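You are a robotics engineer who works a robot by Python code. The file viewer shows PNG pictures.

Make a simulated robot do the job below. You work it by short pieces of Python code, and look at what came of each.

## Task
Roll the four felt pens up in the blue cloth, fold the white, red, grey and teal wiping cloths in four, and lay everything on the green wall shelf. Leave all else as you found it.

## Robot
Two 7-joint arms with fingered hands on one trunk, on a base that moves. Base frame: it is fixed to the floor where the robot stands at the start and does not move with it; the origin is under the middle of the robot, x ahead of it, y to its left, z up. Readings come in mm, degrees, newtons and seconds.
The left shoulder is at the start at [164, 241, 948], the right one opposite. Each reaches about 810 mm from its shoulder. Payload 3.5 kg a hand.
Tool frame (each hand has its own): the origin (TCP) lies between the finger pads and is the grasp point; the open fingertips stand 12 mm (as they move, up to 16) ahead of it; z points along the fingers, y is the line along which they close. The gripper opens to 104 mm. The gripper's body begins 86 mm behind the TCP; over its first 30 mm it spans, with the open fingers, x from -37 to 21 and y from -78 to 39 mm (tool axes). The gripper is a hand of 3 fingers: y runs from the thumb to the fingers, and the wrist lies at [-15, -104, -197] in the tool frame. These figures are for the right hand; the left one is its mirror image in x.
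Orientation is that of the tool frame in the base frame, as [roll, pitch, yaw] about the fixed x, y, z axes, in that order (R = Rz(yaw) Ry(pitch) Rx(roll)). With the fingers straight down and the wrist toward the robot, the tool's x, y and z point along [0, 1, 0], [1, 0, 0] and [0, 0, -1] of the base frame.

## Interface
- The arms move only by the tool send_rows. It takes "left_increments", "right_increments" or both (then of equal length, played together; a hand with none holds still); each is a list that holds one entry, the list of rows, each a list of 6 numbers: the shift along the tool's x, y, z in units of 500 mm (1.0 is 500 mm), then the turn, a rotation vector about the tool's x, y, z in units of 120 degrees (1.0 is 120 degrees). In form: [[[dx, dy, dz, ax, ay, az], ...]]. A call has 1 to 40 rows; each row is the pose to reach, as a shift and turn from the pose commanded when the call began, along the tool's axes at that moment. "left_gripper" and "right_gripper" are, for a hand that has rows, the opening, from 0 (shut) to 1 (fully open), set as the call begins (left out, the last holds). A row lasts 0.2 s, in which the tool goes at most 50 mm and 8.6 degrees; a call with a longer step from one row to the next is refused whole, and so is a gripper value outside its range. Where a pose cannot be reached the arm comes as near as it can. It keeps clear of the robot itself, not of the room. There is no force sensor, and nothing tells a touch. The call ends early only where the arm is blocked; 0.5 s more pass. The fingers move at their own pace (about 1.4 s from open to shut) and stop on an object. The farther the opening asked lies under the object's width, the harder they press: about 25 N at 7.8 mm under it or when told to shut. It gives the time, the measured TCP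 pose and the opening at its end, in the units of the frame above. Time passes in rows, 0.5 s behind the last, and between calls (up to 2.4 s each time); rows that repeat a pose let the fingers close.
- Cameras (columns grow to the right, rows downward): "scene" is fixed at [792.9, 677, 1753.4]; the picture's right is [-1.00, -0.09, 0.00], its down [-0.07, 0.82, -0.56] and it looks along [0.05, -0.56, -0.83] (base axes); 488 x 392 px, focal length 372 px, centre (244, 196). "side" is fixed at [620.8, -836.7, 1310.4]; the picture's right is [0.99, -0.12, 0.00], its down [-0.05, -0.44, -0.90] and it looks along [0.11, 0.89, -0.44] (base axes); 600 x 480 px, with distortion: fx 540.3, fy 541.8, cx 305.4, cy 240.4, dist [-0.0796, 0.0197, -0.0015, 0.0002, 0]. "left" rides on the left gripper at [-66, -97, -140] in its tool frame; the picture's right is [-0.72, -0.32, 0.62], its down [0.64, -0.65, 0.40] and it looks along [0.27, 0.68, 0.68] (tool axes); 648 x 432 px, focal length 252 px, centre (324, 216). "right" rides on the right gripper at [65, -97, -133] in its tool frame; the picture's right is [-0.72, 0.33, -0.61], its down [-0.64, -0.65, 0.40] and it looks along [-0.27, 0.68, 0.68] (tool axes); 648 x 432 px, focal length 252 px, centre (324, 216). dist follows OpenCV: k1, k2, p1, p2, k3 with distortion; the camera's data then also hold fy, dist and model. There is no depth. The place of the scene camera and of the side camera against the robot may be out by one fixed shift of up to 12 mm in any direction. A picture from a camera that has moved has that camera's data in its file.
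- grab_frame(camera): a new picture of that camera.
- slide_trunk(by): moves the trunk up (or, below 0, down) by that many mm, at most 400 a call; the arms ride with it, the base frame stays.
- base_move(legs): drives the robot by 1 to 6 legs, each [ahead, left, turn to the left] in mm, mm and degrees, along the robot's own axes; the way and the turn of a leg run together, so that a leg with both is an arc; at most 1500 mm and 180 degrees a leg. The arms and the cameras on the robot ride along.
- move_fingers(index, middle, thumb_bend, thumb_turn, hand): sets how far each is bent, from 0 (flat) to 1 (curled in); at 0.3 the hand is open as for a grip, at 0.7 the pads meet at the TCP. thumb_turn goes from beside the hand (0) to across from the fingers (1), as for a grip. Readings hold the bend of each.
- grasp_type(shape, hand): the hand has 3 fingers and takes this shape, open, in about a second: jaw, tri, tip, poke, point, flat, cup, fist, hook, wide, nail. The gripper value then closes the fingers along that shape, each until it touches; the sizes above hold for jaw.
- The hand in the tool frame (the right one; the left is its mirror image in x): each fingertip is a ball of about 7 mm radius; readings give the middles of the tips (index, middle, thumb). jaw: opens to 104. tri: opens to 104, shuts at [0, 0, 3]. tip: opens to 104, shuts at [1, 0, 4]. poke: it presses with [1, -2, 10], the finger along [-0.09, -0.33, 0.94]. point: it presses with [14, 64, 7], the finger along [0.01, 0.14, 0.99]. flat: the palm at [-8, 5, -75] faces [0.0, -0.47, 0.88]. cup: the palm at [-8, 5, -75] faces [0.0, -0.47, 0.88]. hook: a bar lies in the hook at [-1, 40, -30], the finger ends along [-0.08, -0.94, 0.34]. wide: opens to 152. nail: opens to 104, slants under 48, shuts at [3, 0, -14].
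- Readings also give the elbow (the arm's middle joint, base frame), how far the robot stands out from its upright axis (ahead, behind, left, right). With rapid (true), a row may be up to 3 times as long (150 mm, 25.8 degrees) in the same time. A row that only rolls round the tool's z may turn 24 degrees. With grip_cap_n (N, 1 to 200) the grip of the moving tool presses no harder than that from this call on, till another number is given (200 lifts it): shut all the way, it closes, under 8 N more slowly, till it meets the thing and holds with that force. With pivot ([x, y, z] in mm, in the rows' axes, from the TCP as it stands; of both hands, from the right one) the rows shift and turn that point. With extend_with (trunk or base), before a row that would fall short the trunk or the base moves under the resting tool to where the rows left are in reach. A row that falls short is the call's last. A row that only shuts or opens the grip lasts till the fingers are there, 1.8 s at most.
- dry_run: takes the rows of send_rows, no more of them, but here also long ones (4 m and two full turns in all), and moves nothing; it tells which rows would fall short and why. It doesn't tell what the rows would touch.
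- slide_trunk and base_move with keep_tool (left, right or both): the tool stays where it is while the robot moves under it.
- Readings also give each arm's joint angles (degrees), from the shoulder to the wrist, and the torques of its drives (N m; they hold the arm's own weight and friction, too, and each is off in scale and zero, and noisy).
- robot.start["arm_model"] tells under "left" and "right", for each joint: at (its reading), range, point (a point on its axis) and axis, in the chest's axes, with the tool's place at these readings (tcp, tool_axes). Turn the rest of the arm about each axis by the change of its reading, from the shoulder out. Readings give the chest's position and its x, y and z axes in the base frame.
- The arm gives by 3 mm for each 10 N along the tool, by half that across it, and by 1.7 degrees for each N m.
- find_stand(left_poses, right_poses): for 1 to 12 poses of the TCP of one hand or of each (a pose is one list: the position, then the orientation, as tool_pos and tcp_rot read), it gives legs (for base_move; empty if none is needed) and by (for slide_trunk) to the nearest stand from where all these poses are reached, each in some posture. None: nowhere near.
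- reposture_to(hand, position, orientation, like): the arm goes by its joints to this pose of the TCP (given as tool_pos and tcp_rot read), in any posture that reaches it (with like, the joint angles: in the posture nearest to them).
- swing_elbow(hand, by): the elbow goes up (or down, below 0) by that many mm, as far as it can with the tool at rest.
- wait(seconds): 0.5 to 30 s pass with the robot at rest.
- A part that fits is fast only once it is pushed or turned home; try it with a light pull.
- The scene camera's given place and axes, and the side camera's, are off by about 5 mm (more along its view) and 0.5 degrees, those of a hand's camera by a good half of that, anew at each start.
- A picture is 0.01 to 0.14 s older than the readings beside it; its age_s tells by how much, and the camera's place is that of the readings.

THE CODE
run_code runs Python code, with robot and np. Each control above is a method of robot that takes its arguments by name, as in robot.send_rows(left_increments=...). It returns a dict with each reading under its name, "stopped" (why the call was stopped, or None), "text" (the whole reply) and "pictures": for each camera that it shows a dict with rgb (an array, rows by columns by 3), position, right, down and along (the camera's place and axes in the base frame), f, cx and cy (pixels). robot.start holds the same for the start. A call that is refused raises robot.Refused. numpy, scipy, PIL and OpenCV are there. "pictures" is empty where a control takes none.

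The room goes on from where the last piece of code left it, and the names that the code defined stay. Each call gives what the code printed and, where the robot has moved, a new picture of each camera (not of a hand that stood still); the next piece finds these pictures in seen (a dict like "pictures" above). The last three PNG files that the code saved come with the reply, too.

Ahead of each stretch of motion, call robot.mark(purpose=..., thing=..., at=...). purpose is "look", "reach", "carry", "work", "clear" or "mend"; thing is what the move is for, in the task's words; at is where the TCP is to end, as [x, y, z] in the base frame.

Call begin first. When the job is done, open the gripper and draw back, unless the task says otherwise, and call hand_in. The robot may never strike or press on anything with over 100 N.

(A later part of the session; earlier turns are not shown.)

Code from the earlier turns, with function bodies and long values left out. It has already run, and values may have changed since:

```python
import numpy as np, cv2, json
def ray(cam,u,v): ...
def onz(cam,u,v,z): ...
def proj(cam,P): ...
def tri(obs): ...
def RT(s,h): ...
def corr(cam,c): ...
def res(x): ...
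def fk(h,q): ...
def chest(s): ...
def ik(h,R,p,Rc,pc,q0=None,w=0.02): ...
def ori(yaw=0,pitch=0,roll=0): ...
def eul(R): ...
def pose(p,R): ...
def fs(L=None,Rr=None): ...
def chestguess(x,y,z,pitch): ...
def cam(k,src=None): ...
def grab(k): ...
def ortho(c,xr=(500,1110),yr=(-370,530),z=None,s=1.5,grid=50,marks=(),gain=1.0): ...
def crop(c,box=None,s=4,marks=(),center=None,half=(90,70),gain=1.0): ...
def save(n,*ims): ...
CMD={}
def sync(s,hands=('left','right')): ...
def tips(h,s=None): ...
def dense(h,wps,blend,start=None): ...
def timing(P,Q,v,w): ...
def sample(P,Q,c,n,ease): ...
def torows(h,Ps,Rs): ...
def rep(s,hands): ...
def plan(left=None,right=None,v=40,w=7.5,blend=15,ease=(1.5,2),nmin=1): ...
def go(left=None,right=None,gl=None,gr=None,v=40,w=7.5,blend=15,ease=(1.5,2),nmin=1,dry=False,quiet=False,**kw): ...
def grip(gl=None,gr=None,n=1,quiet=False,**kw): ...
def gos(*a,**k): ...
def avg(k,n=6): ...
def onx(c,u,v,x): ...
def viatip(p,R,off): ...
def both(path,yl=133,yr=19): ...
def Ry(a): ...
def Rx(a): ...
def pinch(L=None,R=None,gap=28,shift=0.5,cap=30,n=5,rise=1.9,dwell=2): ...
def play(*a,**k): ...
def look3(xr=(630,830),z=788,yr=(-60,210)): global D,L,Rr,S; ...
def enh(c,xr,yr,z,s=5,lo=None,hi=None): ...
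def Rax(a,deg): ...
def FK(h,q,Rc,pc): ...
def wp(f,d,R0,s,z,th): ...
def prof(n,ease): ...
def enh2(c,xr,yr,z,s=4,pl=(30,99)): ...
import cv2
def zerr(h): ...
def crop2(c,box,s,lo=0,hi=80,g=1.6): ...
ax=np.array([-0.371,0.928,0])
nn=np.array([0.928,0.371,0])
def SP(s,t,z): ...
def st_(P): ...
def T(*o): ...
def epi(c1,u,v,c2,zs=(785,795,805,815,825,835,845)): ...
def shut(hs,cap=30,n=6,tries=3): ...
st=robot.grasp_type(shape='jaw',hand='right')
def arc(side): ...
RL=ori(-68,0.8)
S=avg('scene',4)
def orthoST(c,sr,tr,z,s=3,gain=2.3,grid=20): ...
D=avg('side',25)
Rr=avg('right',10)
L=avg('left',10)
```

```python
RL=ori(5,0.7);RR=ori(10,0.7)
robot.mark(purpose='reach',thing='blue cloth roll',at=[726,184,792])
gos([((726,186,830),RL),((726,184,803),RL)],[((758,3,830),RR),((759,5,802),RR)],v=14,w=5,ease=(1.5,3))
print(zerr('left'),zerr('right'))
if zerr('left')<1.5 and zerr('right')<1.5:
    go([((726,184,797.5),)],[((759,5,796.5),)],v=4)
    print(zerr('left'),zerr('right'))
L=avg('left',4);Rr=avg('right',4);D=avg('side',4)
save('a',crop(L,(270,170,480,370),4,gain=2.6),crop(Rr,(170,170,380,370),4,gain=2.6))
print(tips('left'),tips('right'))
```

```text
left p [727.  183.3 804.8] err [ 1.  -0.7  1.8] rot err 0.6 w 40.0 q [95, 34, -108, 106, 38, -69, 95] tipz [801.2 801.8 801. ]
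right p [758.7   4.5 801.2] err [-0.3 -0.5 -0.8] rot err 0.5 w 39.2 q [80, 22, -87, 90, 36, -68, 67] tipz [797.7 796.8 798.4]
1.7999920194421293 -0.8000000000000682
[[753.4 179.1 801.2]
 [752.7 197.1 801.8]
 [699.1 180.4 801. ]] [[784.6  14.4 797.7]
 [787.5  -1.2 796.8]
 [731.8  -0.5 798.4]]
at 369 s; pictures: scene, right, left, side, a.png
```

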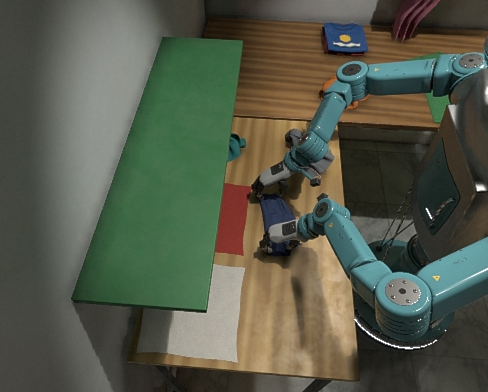

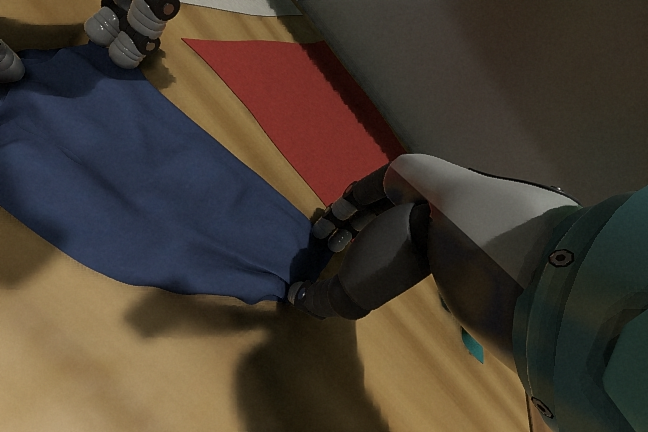

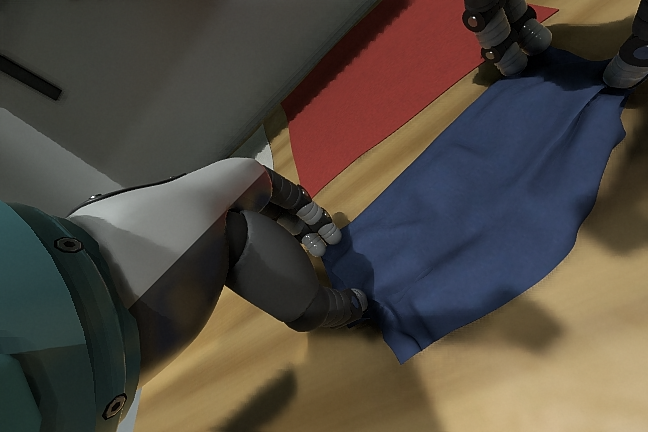

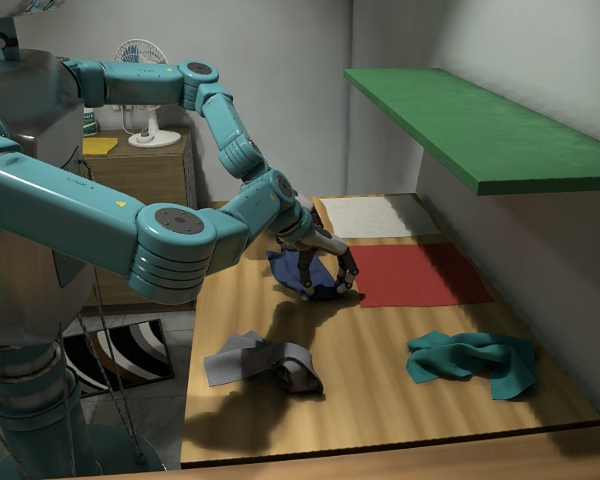

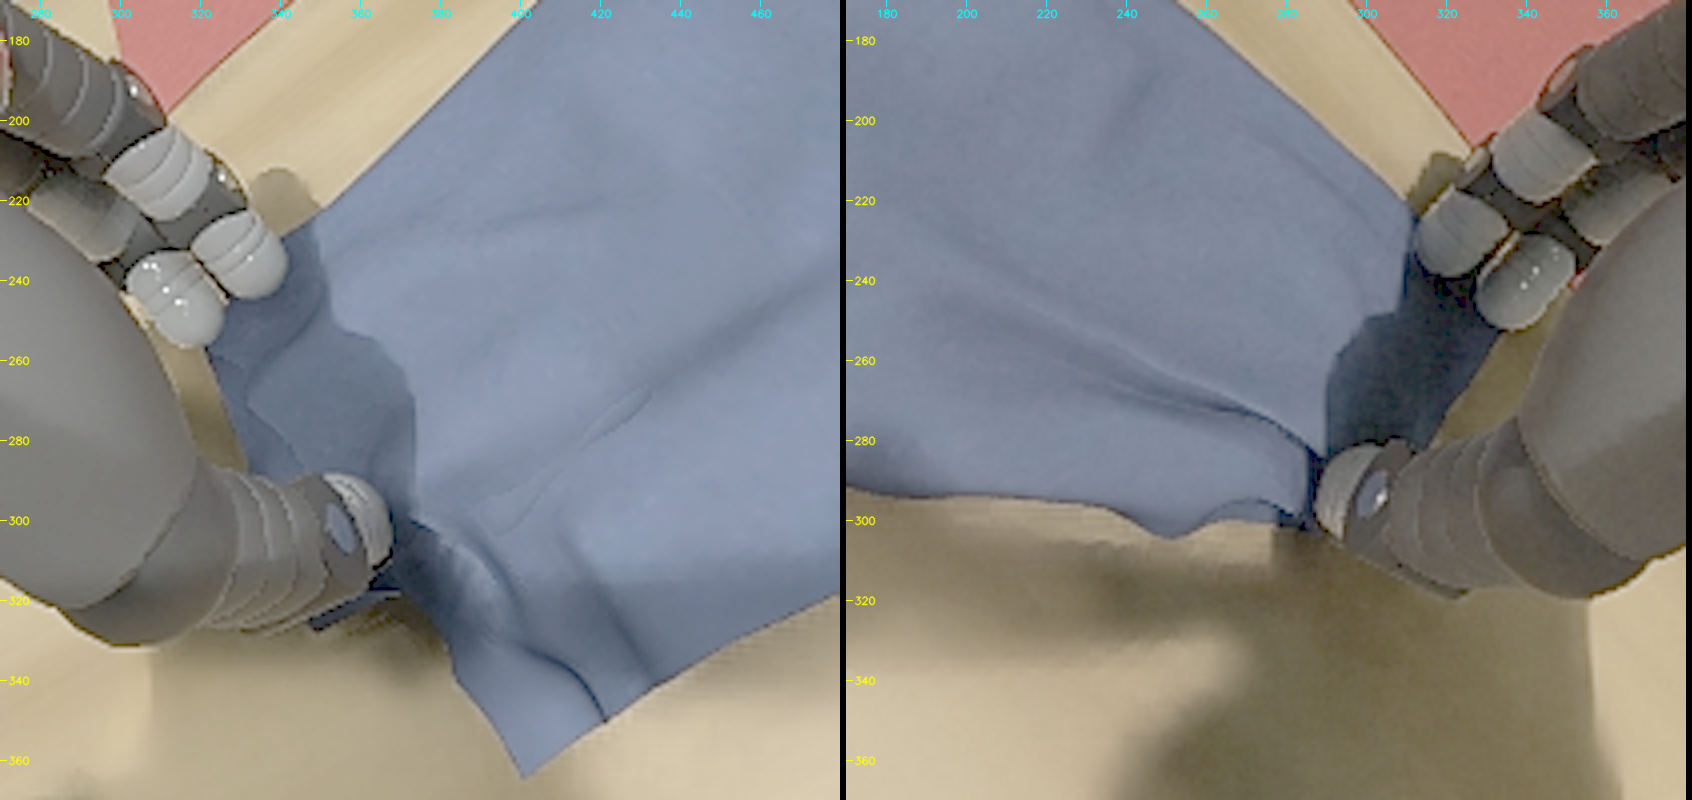

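```python
RL=ori(14,0.7)
gos([((726,186,806),ori(10,0.7)),((725,188,803),RL),((725,188,798),RL)],[((759,5.5,800),RR),((759,5.5,797),RR)],v=5,w=4,blend=3)
print(zerr('left'),zerr('right'))
if zerr('left')<1.5 and zerr('right')<1.5:
    go([((725,188,792.6),)],[((759,5.5,792.2),)],v=4,ease=(1,2))
    print(zerr('left'),zerr('right'))
L=avg('left',4);Rr=avg('right',4);D=avg('side',4)
save('a',crop(L,(270,170,480,370),4,gain=2.6),crop(Rr,(170,170,380,370),4,gain=2.6))
print(tips('left'),tips('right'))
```

```text
left p [724.9 187.8 798.1] err [-0.1 -0.2  0.1] rot err 0.4 w 41.2 q [93, 32, -107, 105, 38, -75, 102] tipz [794.7 794.9 794.5]
right p [758.5   5.4 797. ] err [-0.5 -0.1 -0.1] rot err 0.5 w 39.5 q [80, 21, -87, 90, 36, -68, 67] tipz [793.5 792.6 794.2]
0.10000000000002274 -0.07007169339294705
left p [724.9 187.4 793.6] err [-0.1 -0.6  1. ] rot err 0.4 w 41.2 q [92, 32, -107, 104, 38, -75, 102] tipz [790.2 790.4 790. ]
right p [758.3   5.4 792.7] err [-0.7 -0.1  0.5] rot err 0.5 w 39.5 q [79, 21, -87, 89, 36, -67, 67] tipz [789.2 788.3 789.9]
1.0 0.5
[[752.  188.1 790.2]
 [748.1 205.  790.4]
 [697.8 180.2 790. ]] [[784.2  15.3 789.2]
 [787.1  -0.3 788.3]
 [731.4   0.4 789.9]]
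at 371 s; pictures: scene, right, left, side, a.png
```

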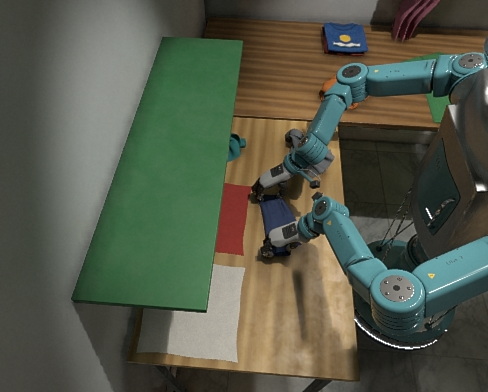

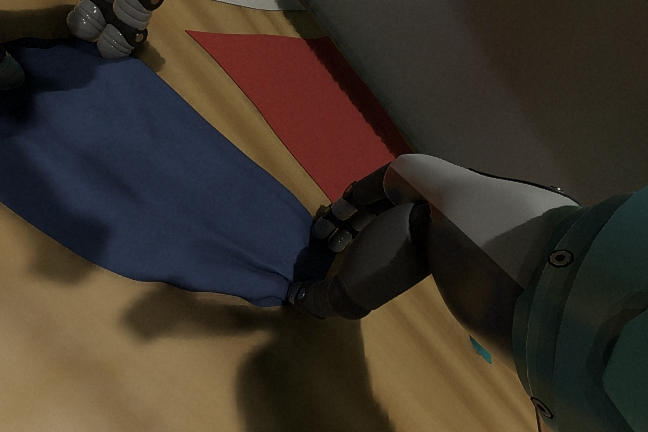

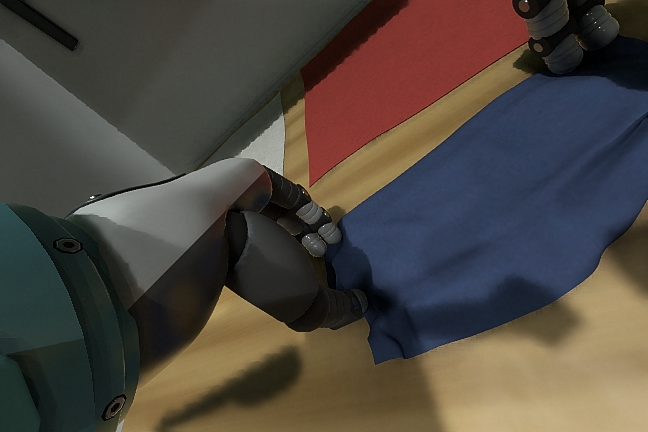

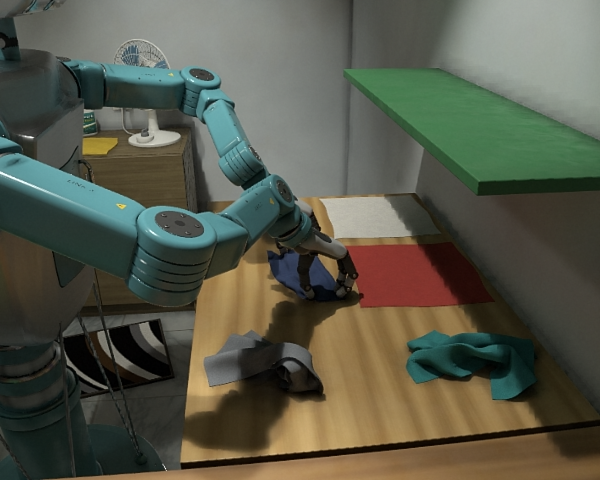

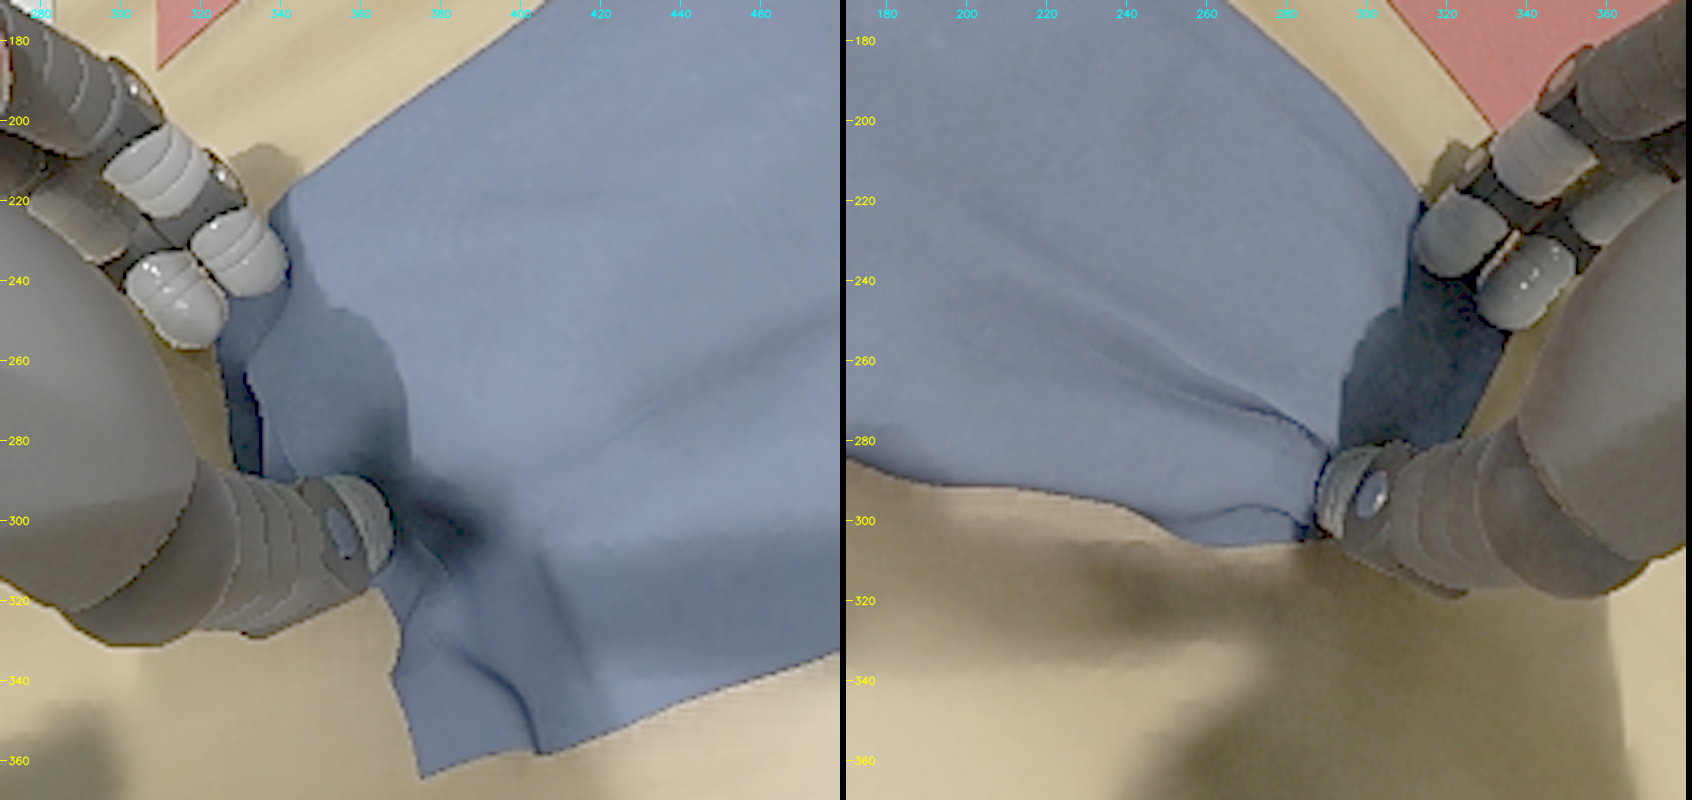

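```python
go([((725,187,791.8),)],[((759,6,790.8),)],v=4,ease=(1,1),quiet=True)
pinch(L=1,R=1,gap=40,shift=-0.1,n=7,dwell=3,rise=1.9)
if max(st['left_gripper_width'],st['right_gripper_width'])>8: shut(['left','right'],n=3)
pl,pr=CMD['left'][1].copy(),CMD['right'][1].copy()
robot.mark(purpose='work',thing='blue cloth roll',at=[615,95,800])
go([(pl+[0,-1,24],)],[(pr+[0,1,24],)],v=6,ease=(4,2))
L=avg('left',4);Rr=avg('right',4);D=avg('side',4)
save('a',crop(L,(280,20,640,380),2.2,gain=2.6),crop(Rr,(0,20,360,380),2.2,gain=2.6))
save('b',crop(D,(250,225,370,325),6,gain=2.2))
print(st['left_fingertips'],st['right_fingertips'])
```

```text
left w 0.0 tips [[-7.3, 5.0, 5.8], [8.3, 1.0, 2.5], [-1.1, -8.8, 4.5]] err [0.3 0.1 1.1]
right w 0.0 tips [[5.4, 1.5, 4.2], [-11.6, 0.4, 3.2], [0.0, -11.0, 3.5]] err [-1.   0.4  0.5]
left p [721.1 185.  817.8] err [-0.  -0.   0.1] rot err 0.4 w 0.0 q [95, 32, -106, 107, 41, -77, 102] tipz [812.1 815.3 813.2]
right p [754.2   6.1 816.3] err [-0.9 -0.2 -0.4] rot err 0.5 w 0.0 q [81, 22, -86, 92, 37, -71, 67] tipz [812.1 813.2 812.7]
[[-7.3, 5.0, 5.8], [8.3, 1.0, 2.5], [-1.1, -8.8, 4.5]] [[5.4, 1.5, 4.2], [-11.6, 0.4, 3.2], [0.0, -11.0, 3.5]]
at 377 s; pictures: scene, right, left, side, a.png, b.png
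```

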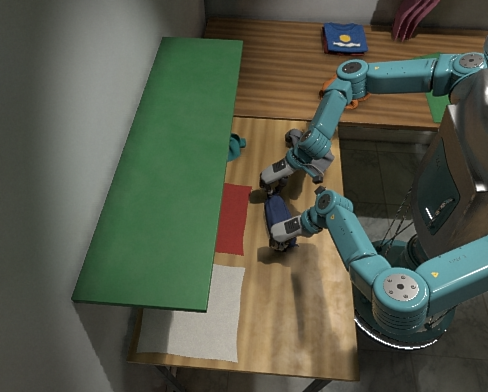

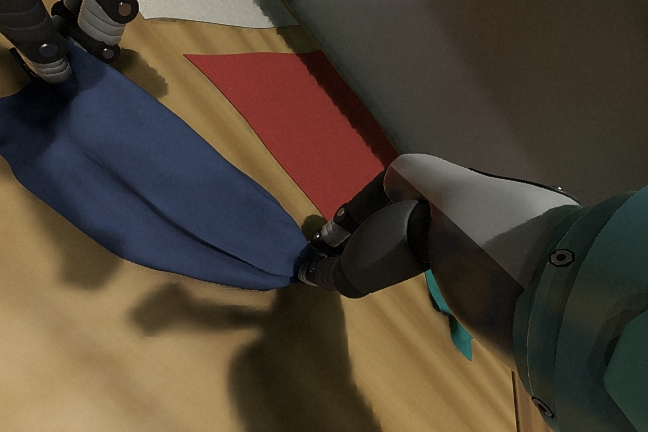

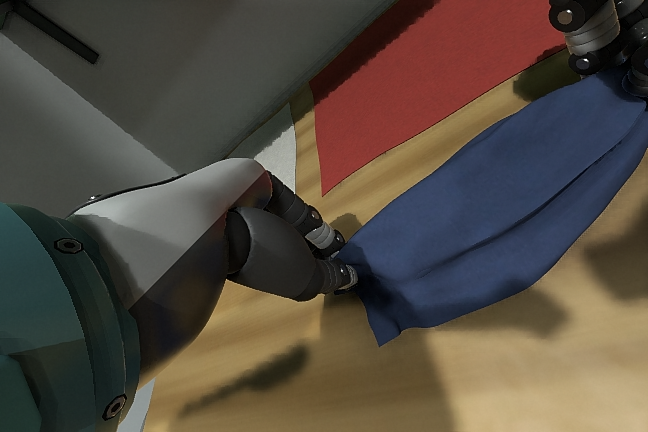

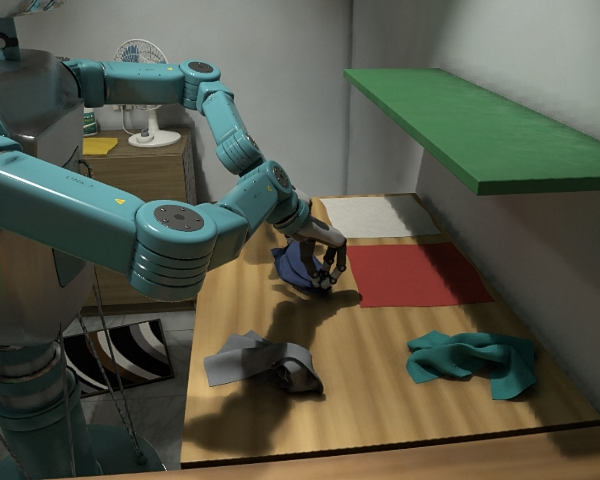

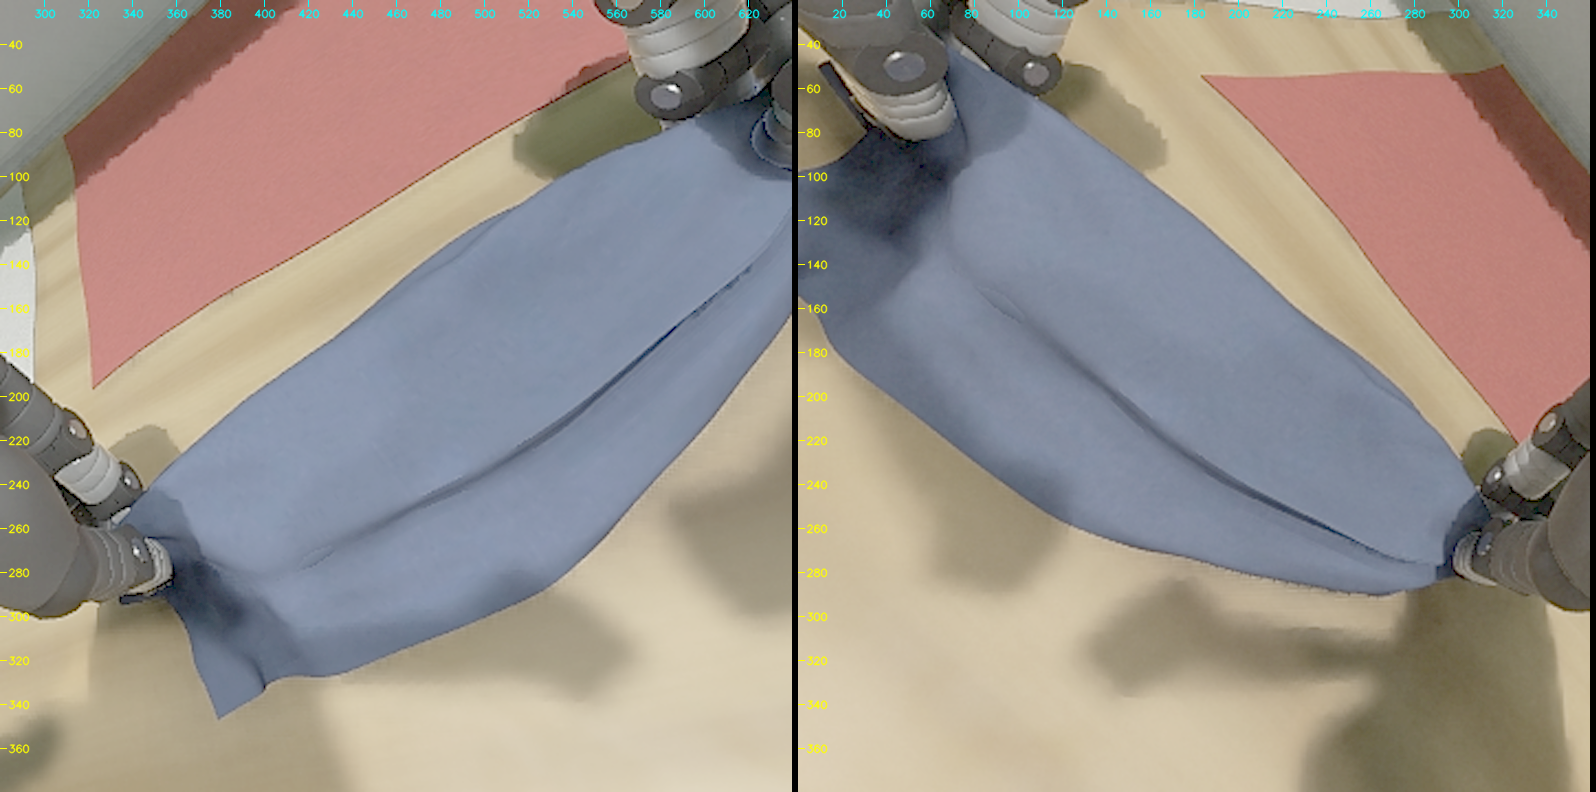

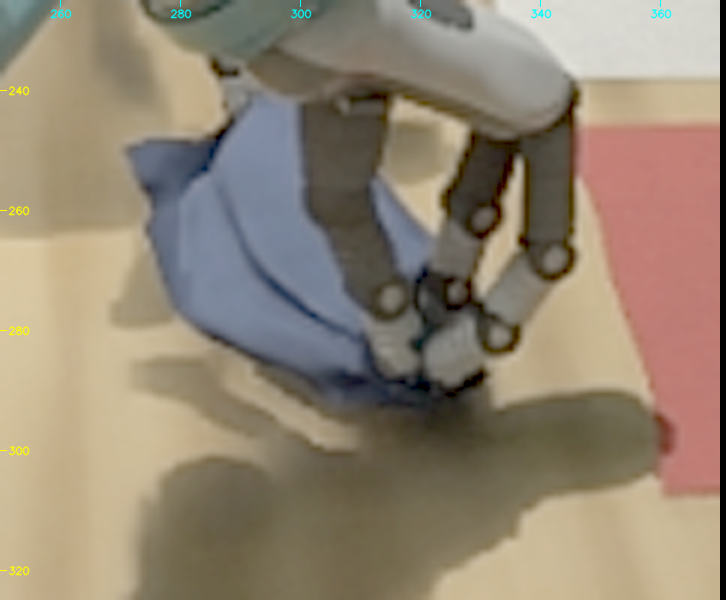

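```python
gos([((715,186,842),ori(8,4)),((700,187,866),ori(2,12))],[((738,5,841),ori(7,4)),((704,5,865),ori(2,12))],v=9,w=4,ease=(2,3))
L=avg('left',4);Rr=avg('right',4);D=avg('side',4)
save('a',crop(L,(280,20,640,380),2.2,gain=2.6),crop(Rr,(0,20,360,380),2.2,gain=2.6))
save('b',crop(D,(240,205,360,315),6,gain=2.2))
print(st['left_fingertips'],st['right_fingertips'])
```

```text
left p [699.7 186.9 865.8] err [-0.3 -0.1 -0.2] rot err 0.4 w 0.0 q [99, 40, -108, 124, 27, -78, 100] tipz [861.2 863.5 859.6]
right p [703.4   5.2 864.5] err [-0.6  0.2 -0.5] rot err 0.5 w 0.0 q [81, 25, -87, 114, 22, -89, 86] tipz [860.7 861.5 858.9]
[[-7.3, 5.0, 5.8], [8.3, 1.0, 2.5], [-1.1, -8.8, 4.5]] [[5.4, 1.5, 4.2], [-11.6, 0.4, 3.2], [0.0, -11.0, 3.5]]
at 379 s; pictures: scene, right, left, side, a.png, b.png
```

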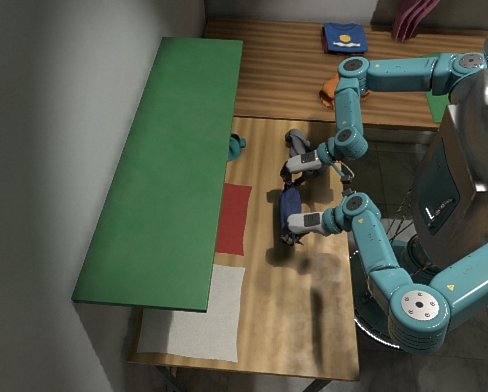

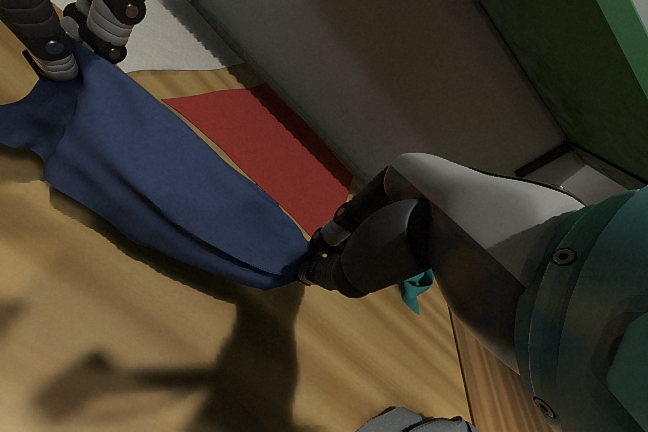

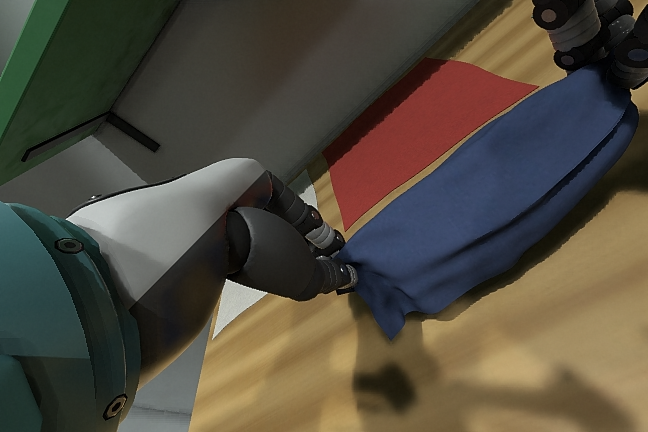

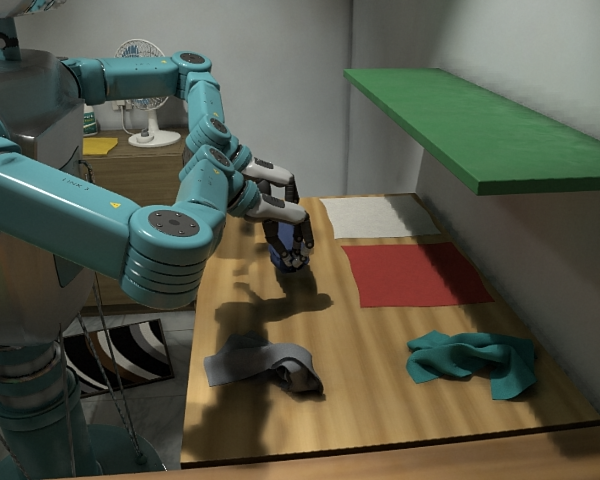

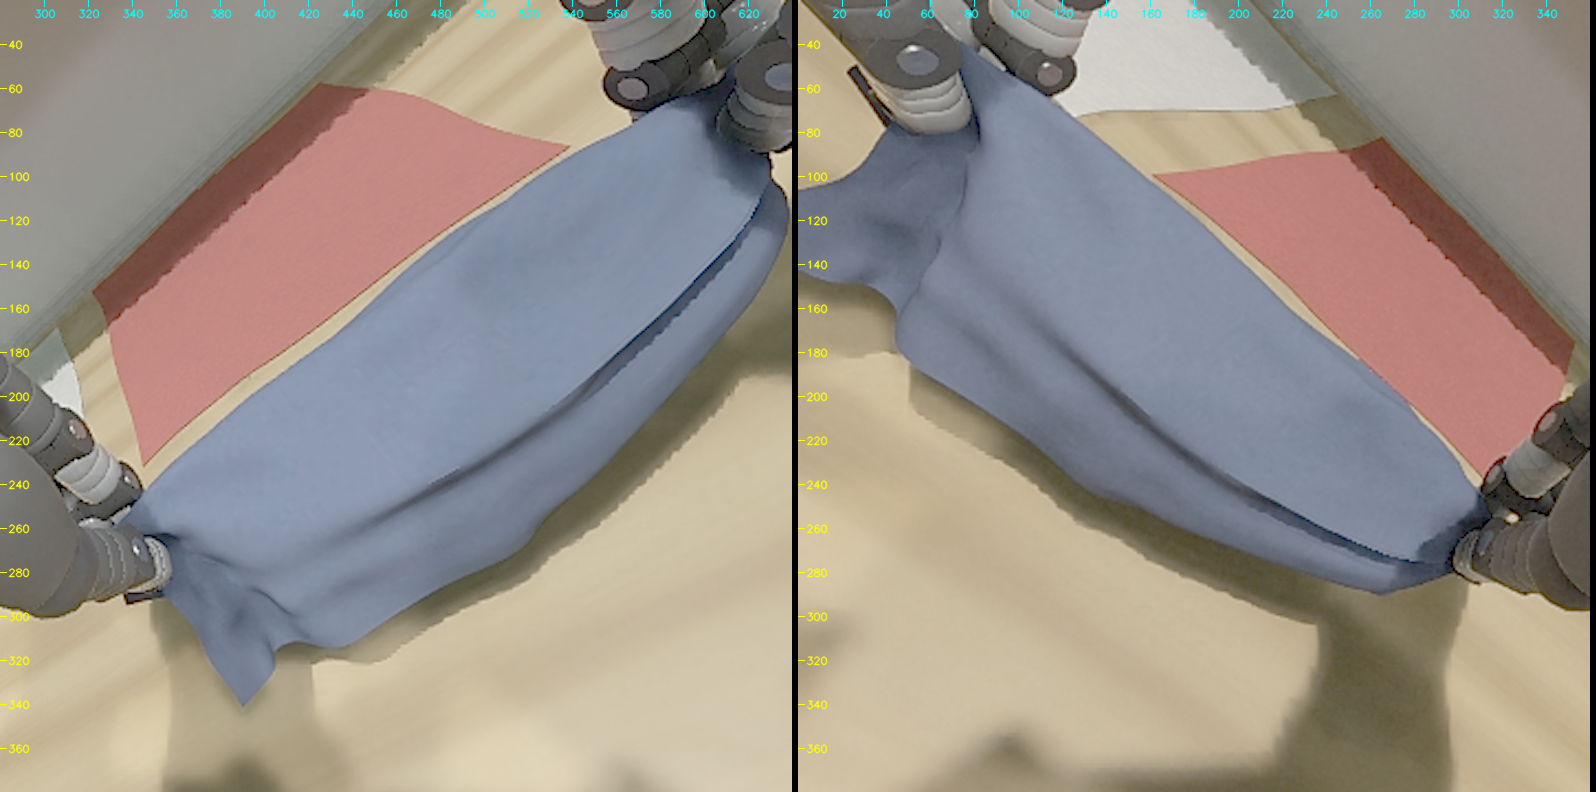

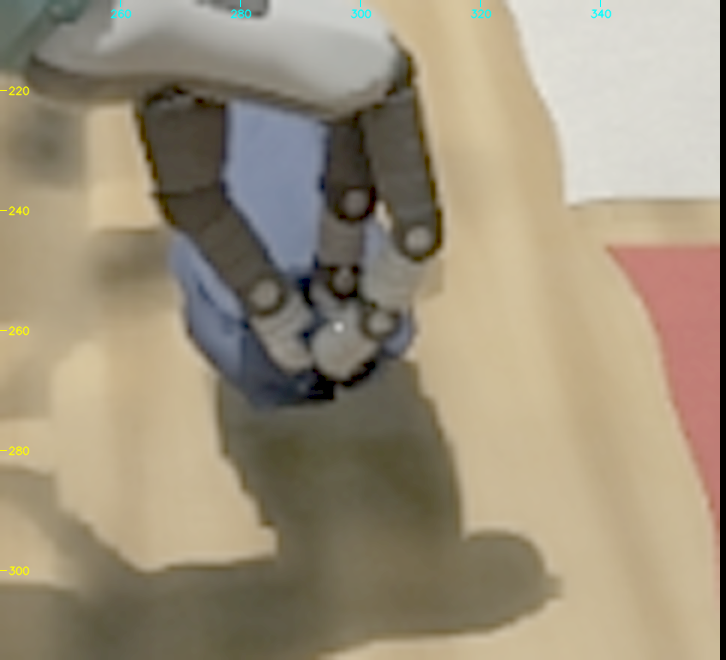

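```python
Rp=ori(0,24)
def both(pts,yl=186,yr=6):
    return [((x,yl,z),R) for x,z,R in pts],[((x,yr,z),R) for x,z,R in pts]
a,b=both([(688,842,ori(1,20)),(672,828,Rp),(640,815,Rp),(612,803,ori(0,22))])
gos(a,b,v=9,w=4,ease=(2,2))
L=avg('left',4);Rr=avg('right',4);D=avg('side',4);S=avg('scene',4)
save('a',crop(L,(280,20,640,380),2.2,gain=2.6),crop(Rr,(0,20,360,380),2.2,gain=2.6))
save('b',crop(D,(190,215,310,325),6,gain=2.2),ortho(S,(540,720),(-30,230),z=792,s=3,grid=20,gain=2.2))
```

```text
left p [612.  185.3 802. ] err [ 0.  -0.7 -1. ] rot err 0.5 w 0.0 q [84, 38, -121, 135, -6, -95, 114] tipz [798.6 800.  794.5]
right p [611.5   6.1 802.8] err [-0.5  0.1 -0.2] rot err 0.4 w 0.0 q [69, 22, -102, 125, -6, -104, 100] tipz [799.4 800.  795.5]
at 383 s; pictures: scene, right, left, side, a.png, b.png
```

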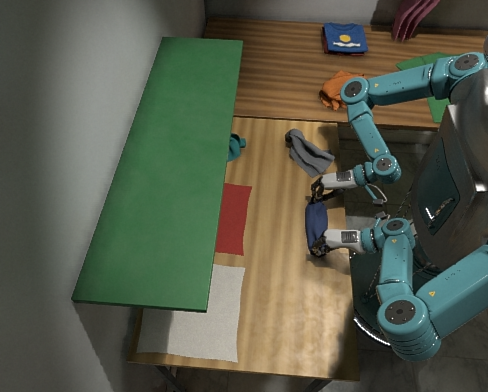

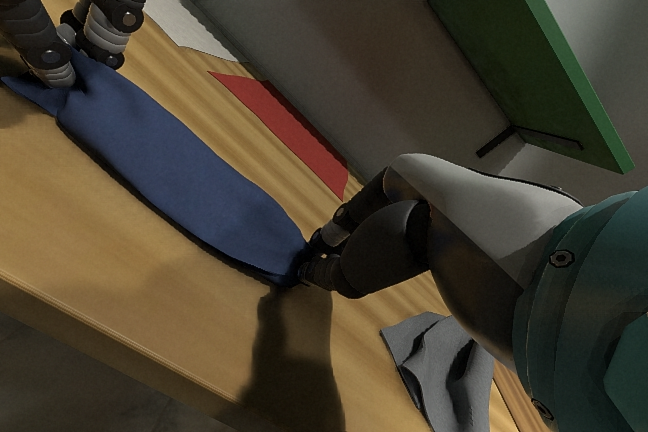

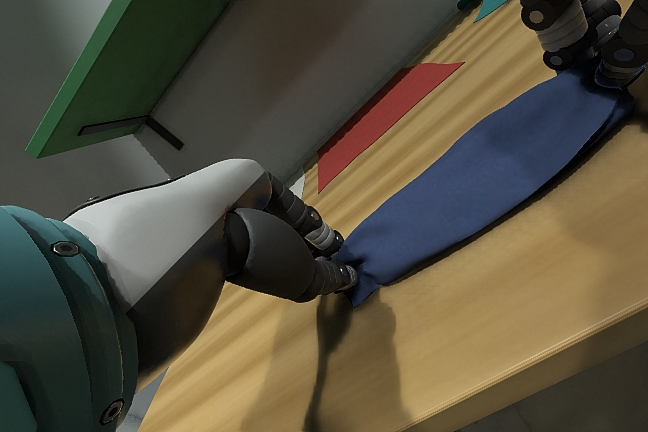

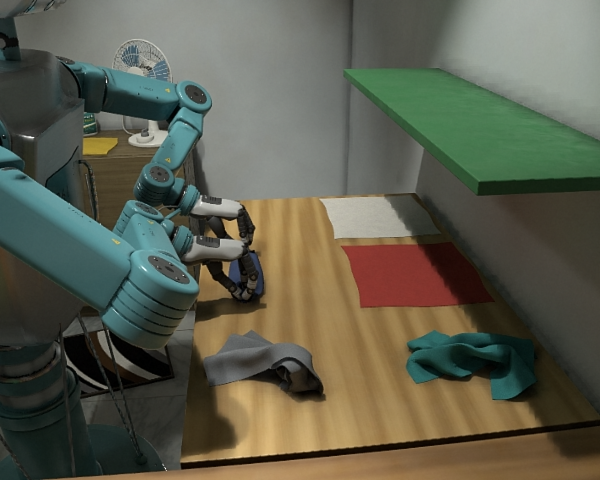

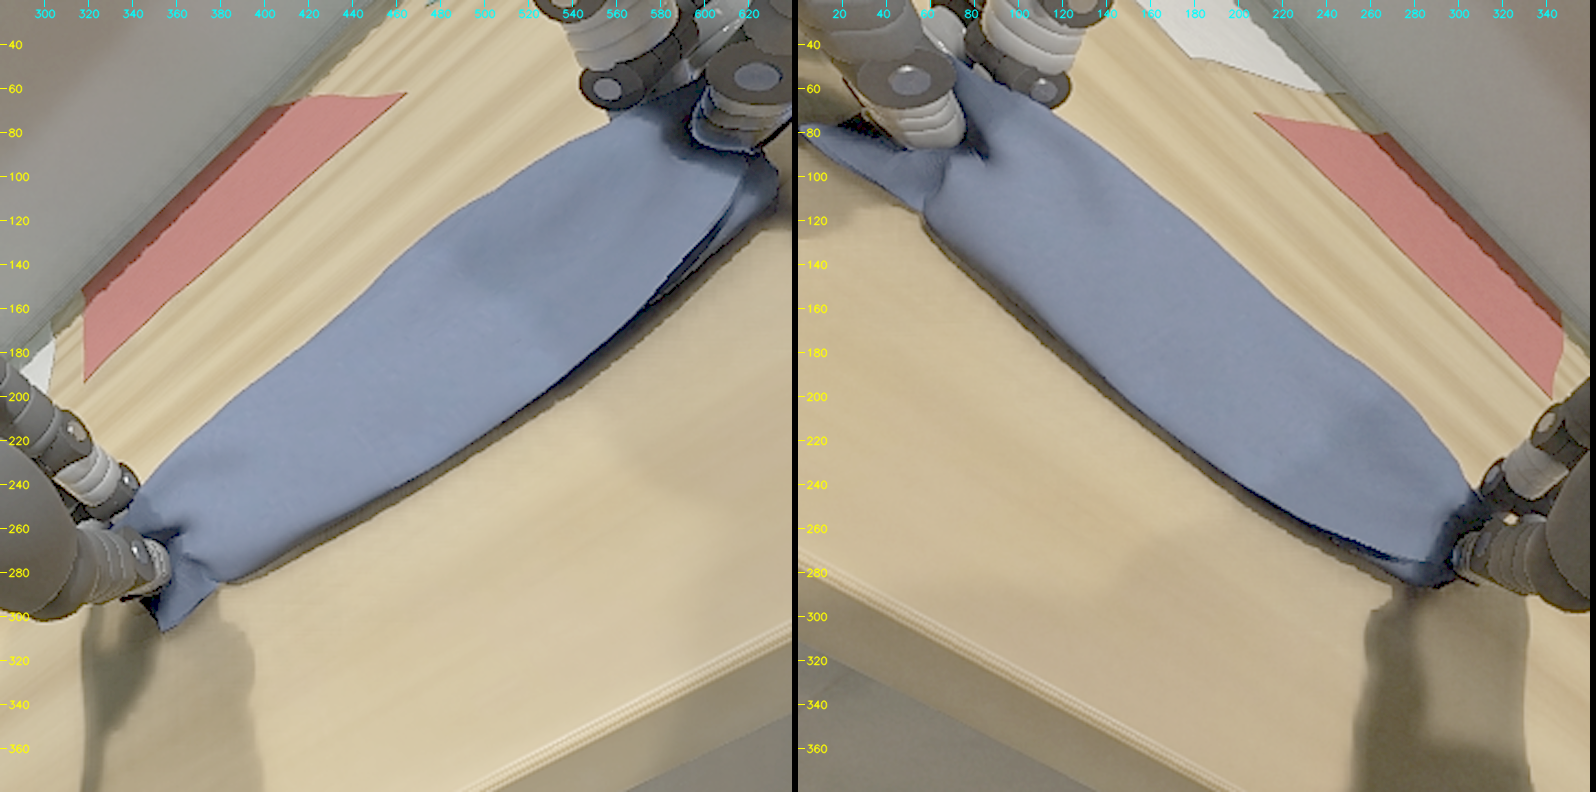

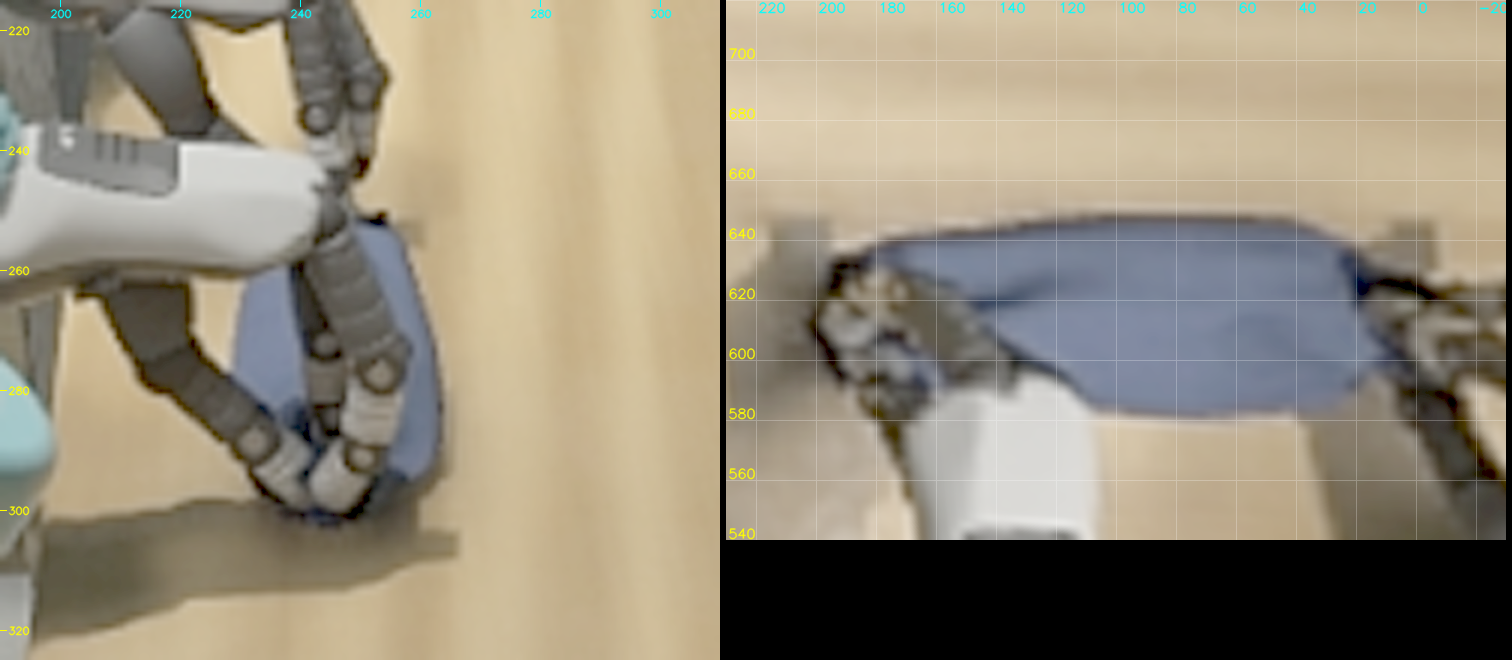

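```python
robot.mark(purpose='work',thing='blue cloth roll',at=[705,96,801])
a,b=both([(616,830,ori(0,20)),(630,852,ori(0,14)),(650,842,ori(0,8)),(672,820,ori(0,3)),(692,808,ori(0,1)),(708,801,ori(0,1))],yl=185,yr=7)
gos(a,b,v=10,w=4,ease=(2,2))
L=avg('left',4);Rr=avg('right',4);D=avg('side',4);S=avg('scene',4)
save('a',crop(L,(280,20,648,400),2.1,gain=2.6),crop(Rr,(0,20,360,400),2.1,gain=2.6))
save('b',crop(D,(230,215,350,325),6,gain=2.2),ortho(S,(600,780),(-30,230),z=792,s=3,grid=20,gain=2.2))
```

```text
left p [708.1 184.7 800.9] err [ 0.1 -0.3 -0.1] rot err 0.5 w 0.0 q [94, 37, -109, 111, 35, -67, 93] tipz [795.3 798.4 796.2]
right p [707.6   7.3 801.1] err [-0.4  0.3  0.1] rot err 0.4 w 0.0 q [74, 21, -84, 102, 28, -84, 80] tipz [796.9 797.9 797.5]
at 387 s; pictures: scene, right, left, side, a.png, b.png
```

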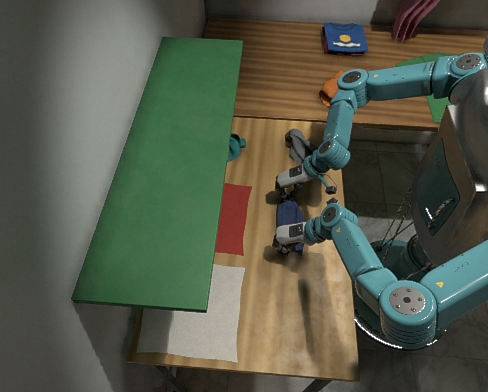

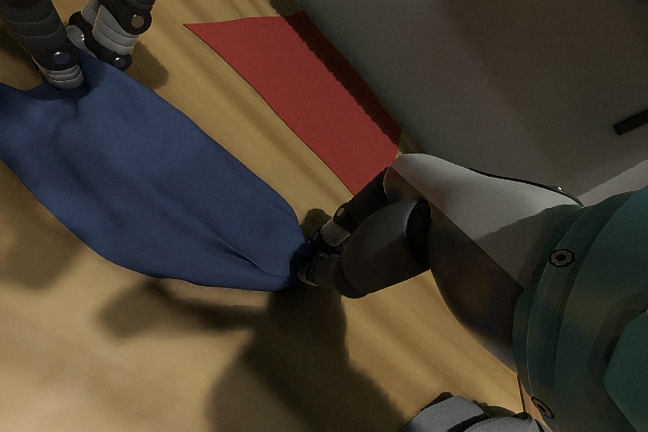

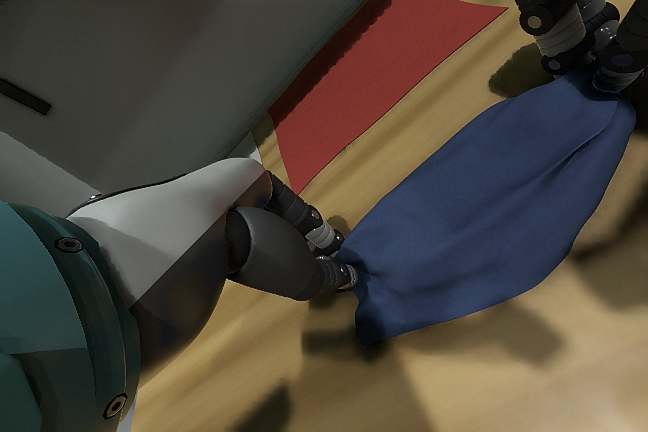

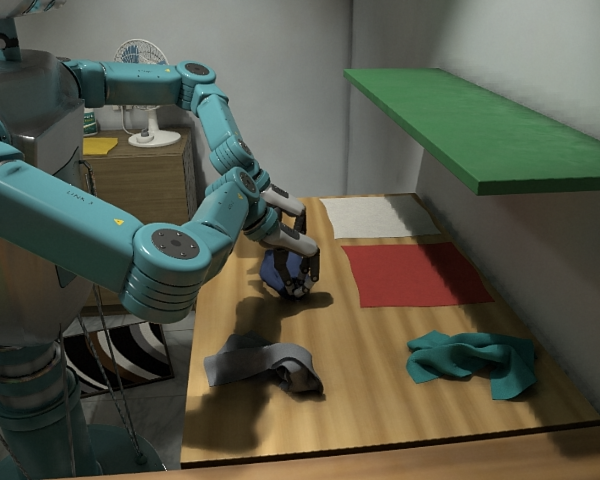

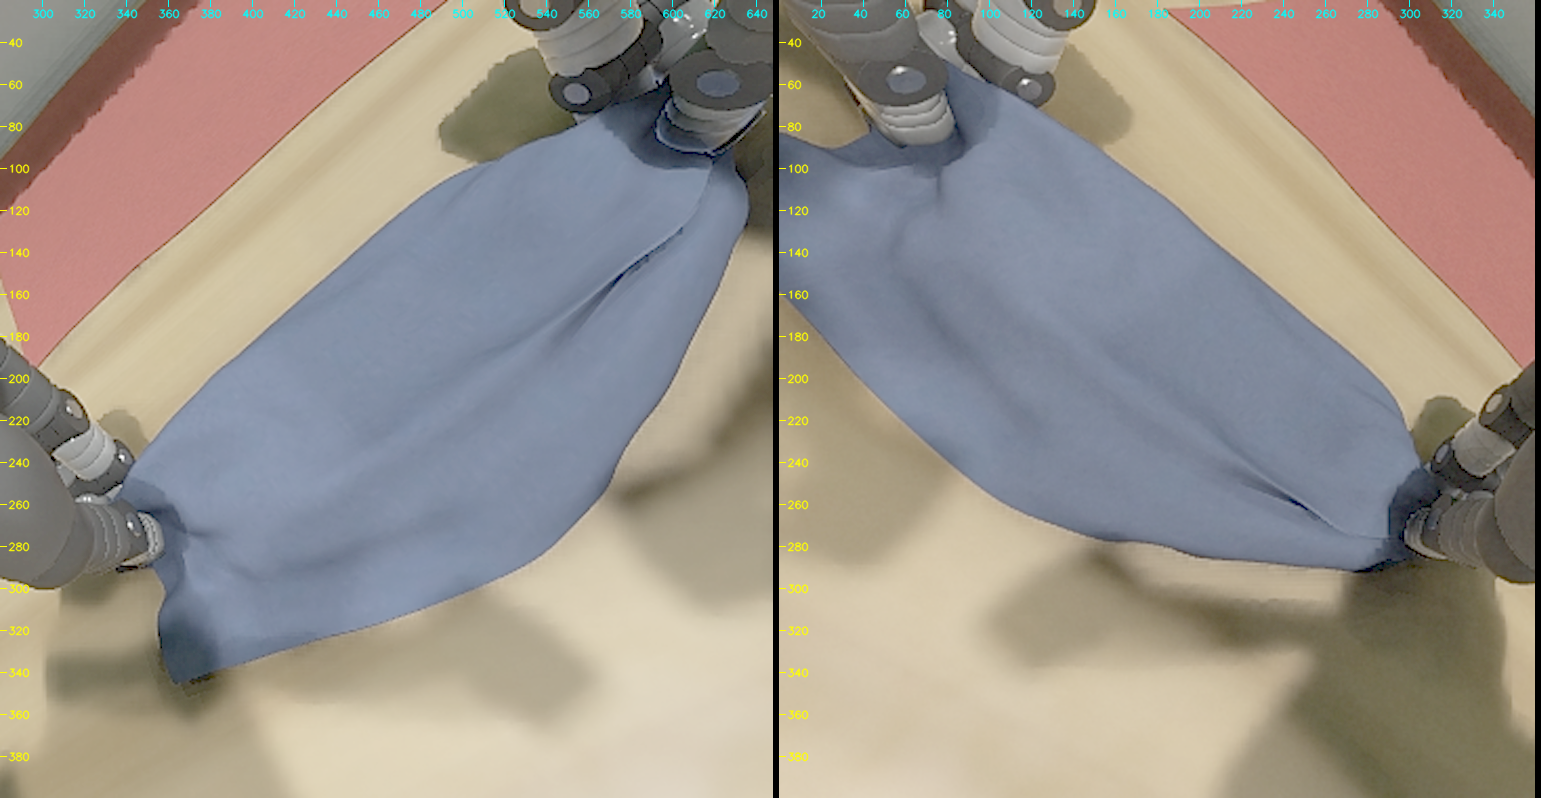

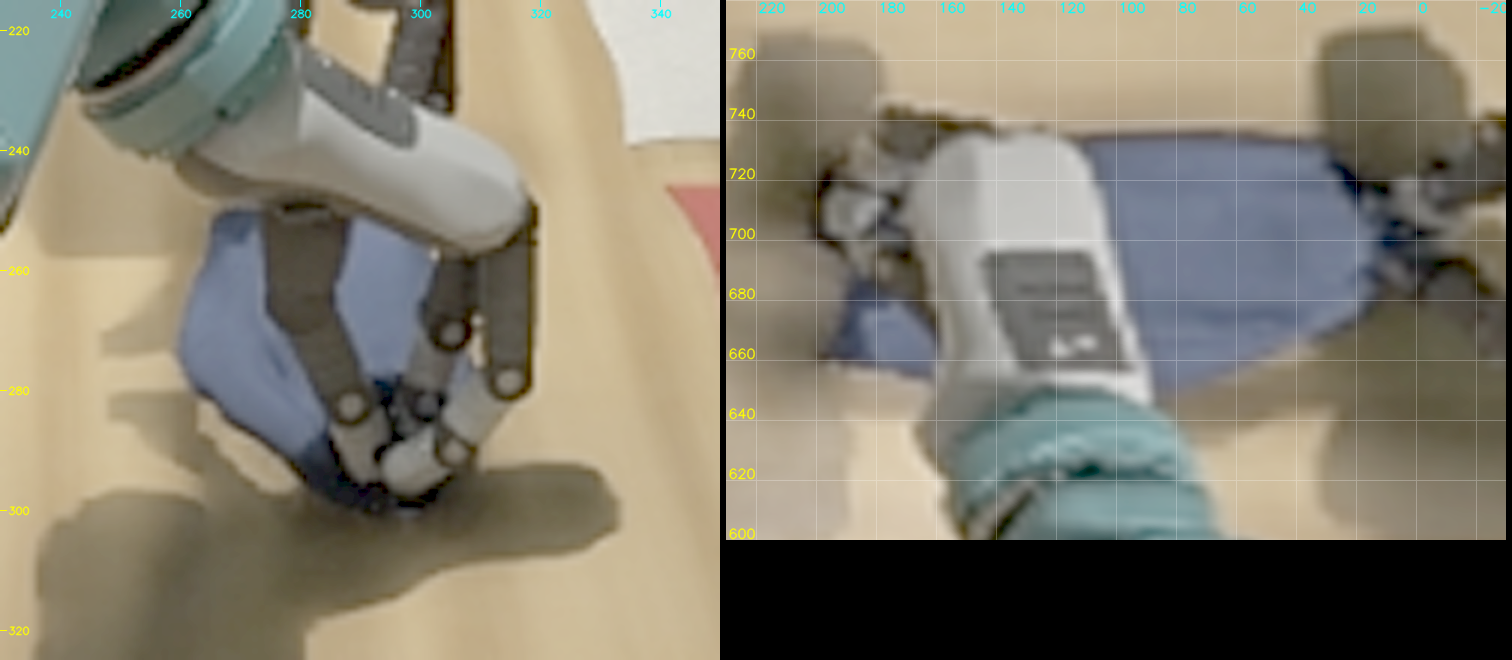

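```python
robot.mark(purpose='reach',thing='blue cloth roll',at=[706,97,795])
grip(gl=34,gr=34,n=4)
RL=ori(0,0.7)
gos([((708,187,830),RL),((707,150,845),RL),((706,97,832),RL)],[((708,2,830),ori(3,1)),((706,-60,850),ori(25,5)),((704,-110,850),ori(50,8))],gl=64,v=22,w=7)
look3(xr=(620,790),z=790,yr=(-30,230))
save('c',crop(L,(250,100,560,432),2.5,gain=2.6),crop(Rr,center=(700,90,790),half=(130,120),s=3,gain=2.6))
```

```text
left p [708.2 184.6 801.1] err [ 0.2 -0.4  0.1] rot err 0.5 w 35.3 q [94, 37, -109, 111, 35, -67, 93] tipz [798.  797.4 797.2]
right p [707.6   7.2 801. ] err [-0.4  0.2  0. ] rot err 0.5 w 34.2 q [74, 21, -84, 102, 28, -84, 80] tipz [797.5 796.9 797.3]
left p [706.1  96.7 831.8] err [ 0.1 -0.3 -0.2] rot err 0.7 w 61.9 q [96, 22, -104, 106, 42, -75, 95] tipz [828.6 828.6 828.7]
right p [ 702.8 -109.5  850.7] err [-1.2  0.5  0.7] rot err 0.3 w 34.2 q [84, 56, -88, 109, 73, -38, 6] tipz [850.1 849.6 844. ]
at 392 s; pictures: scene, right, left, side, a.png, b.png, c.png
```

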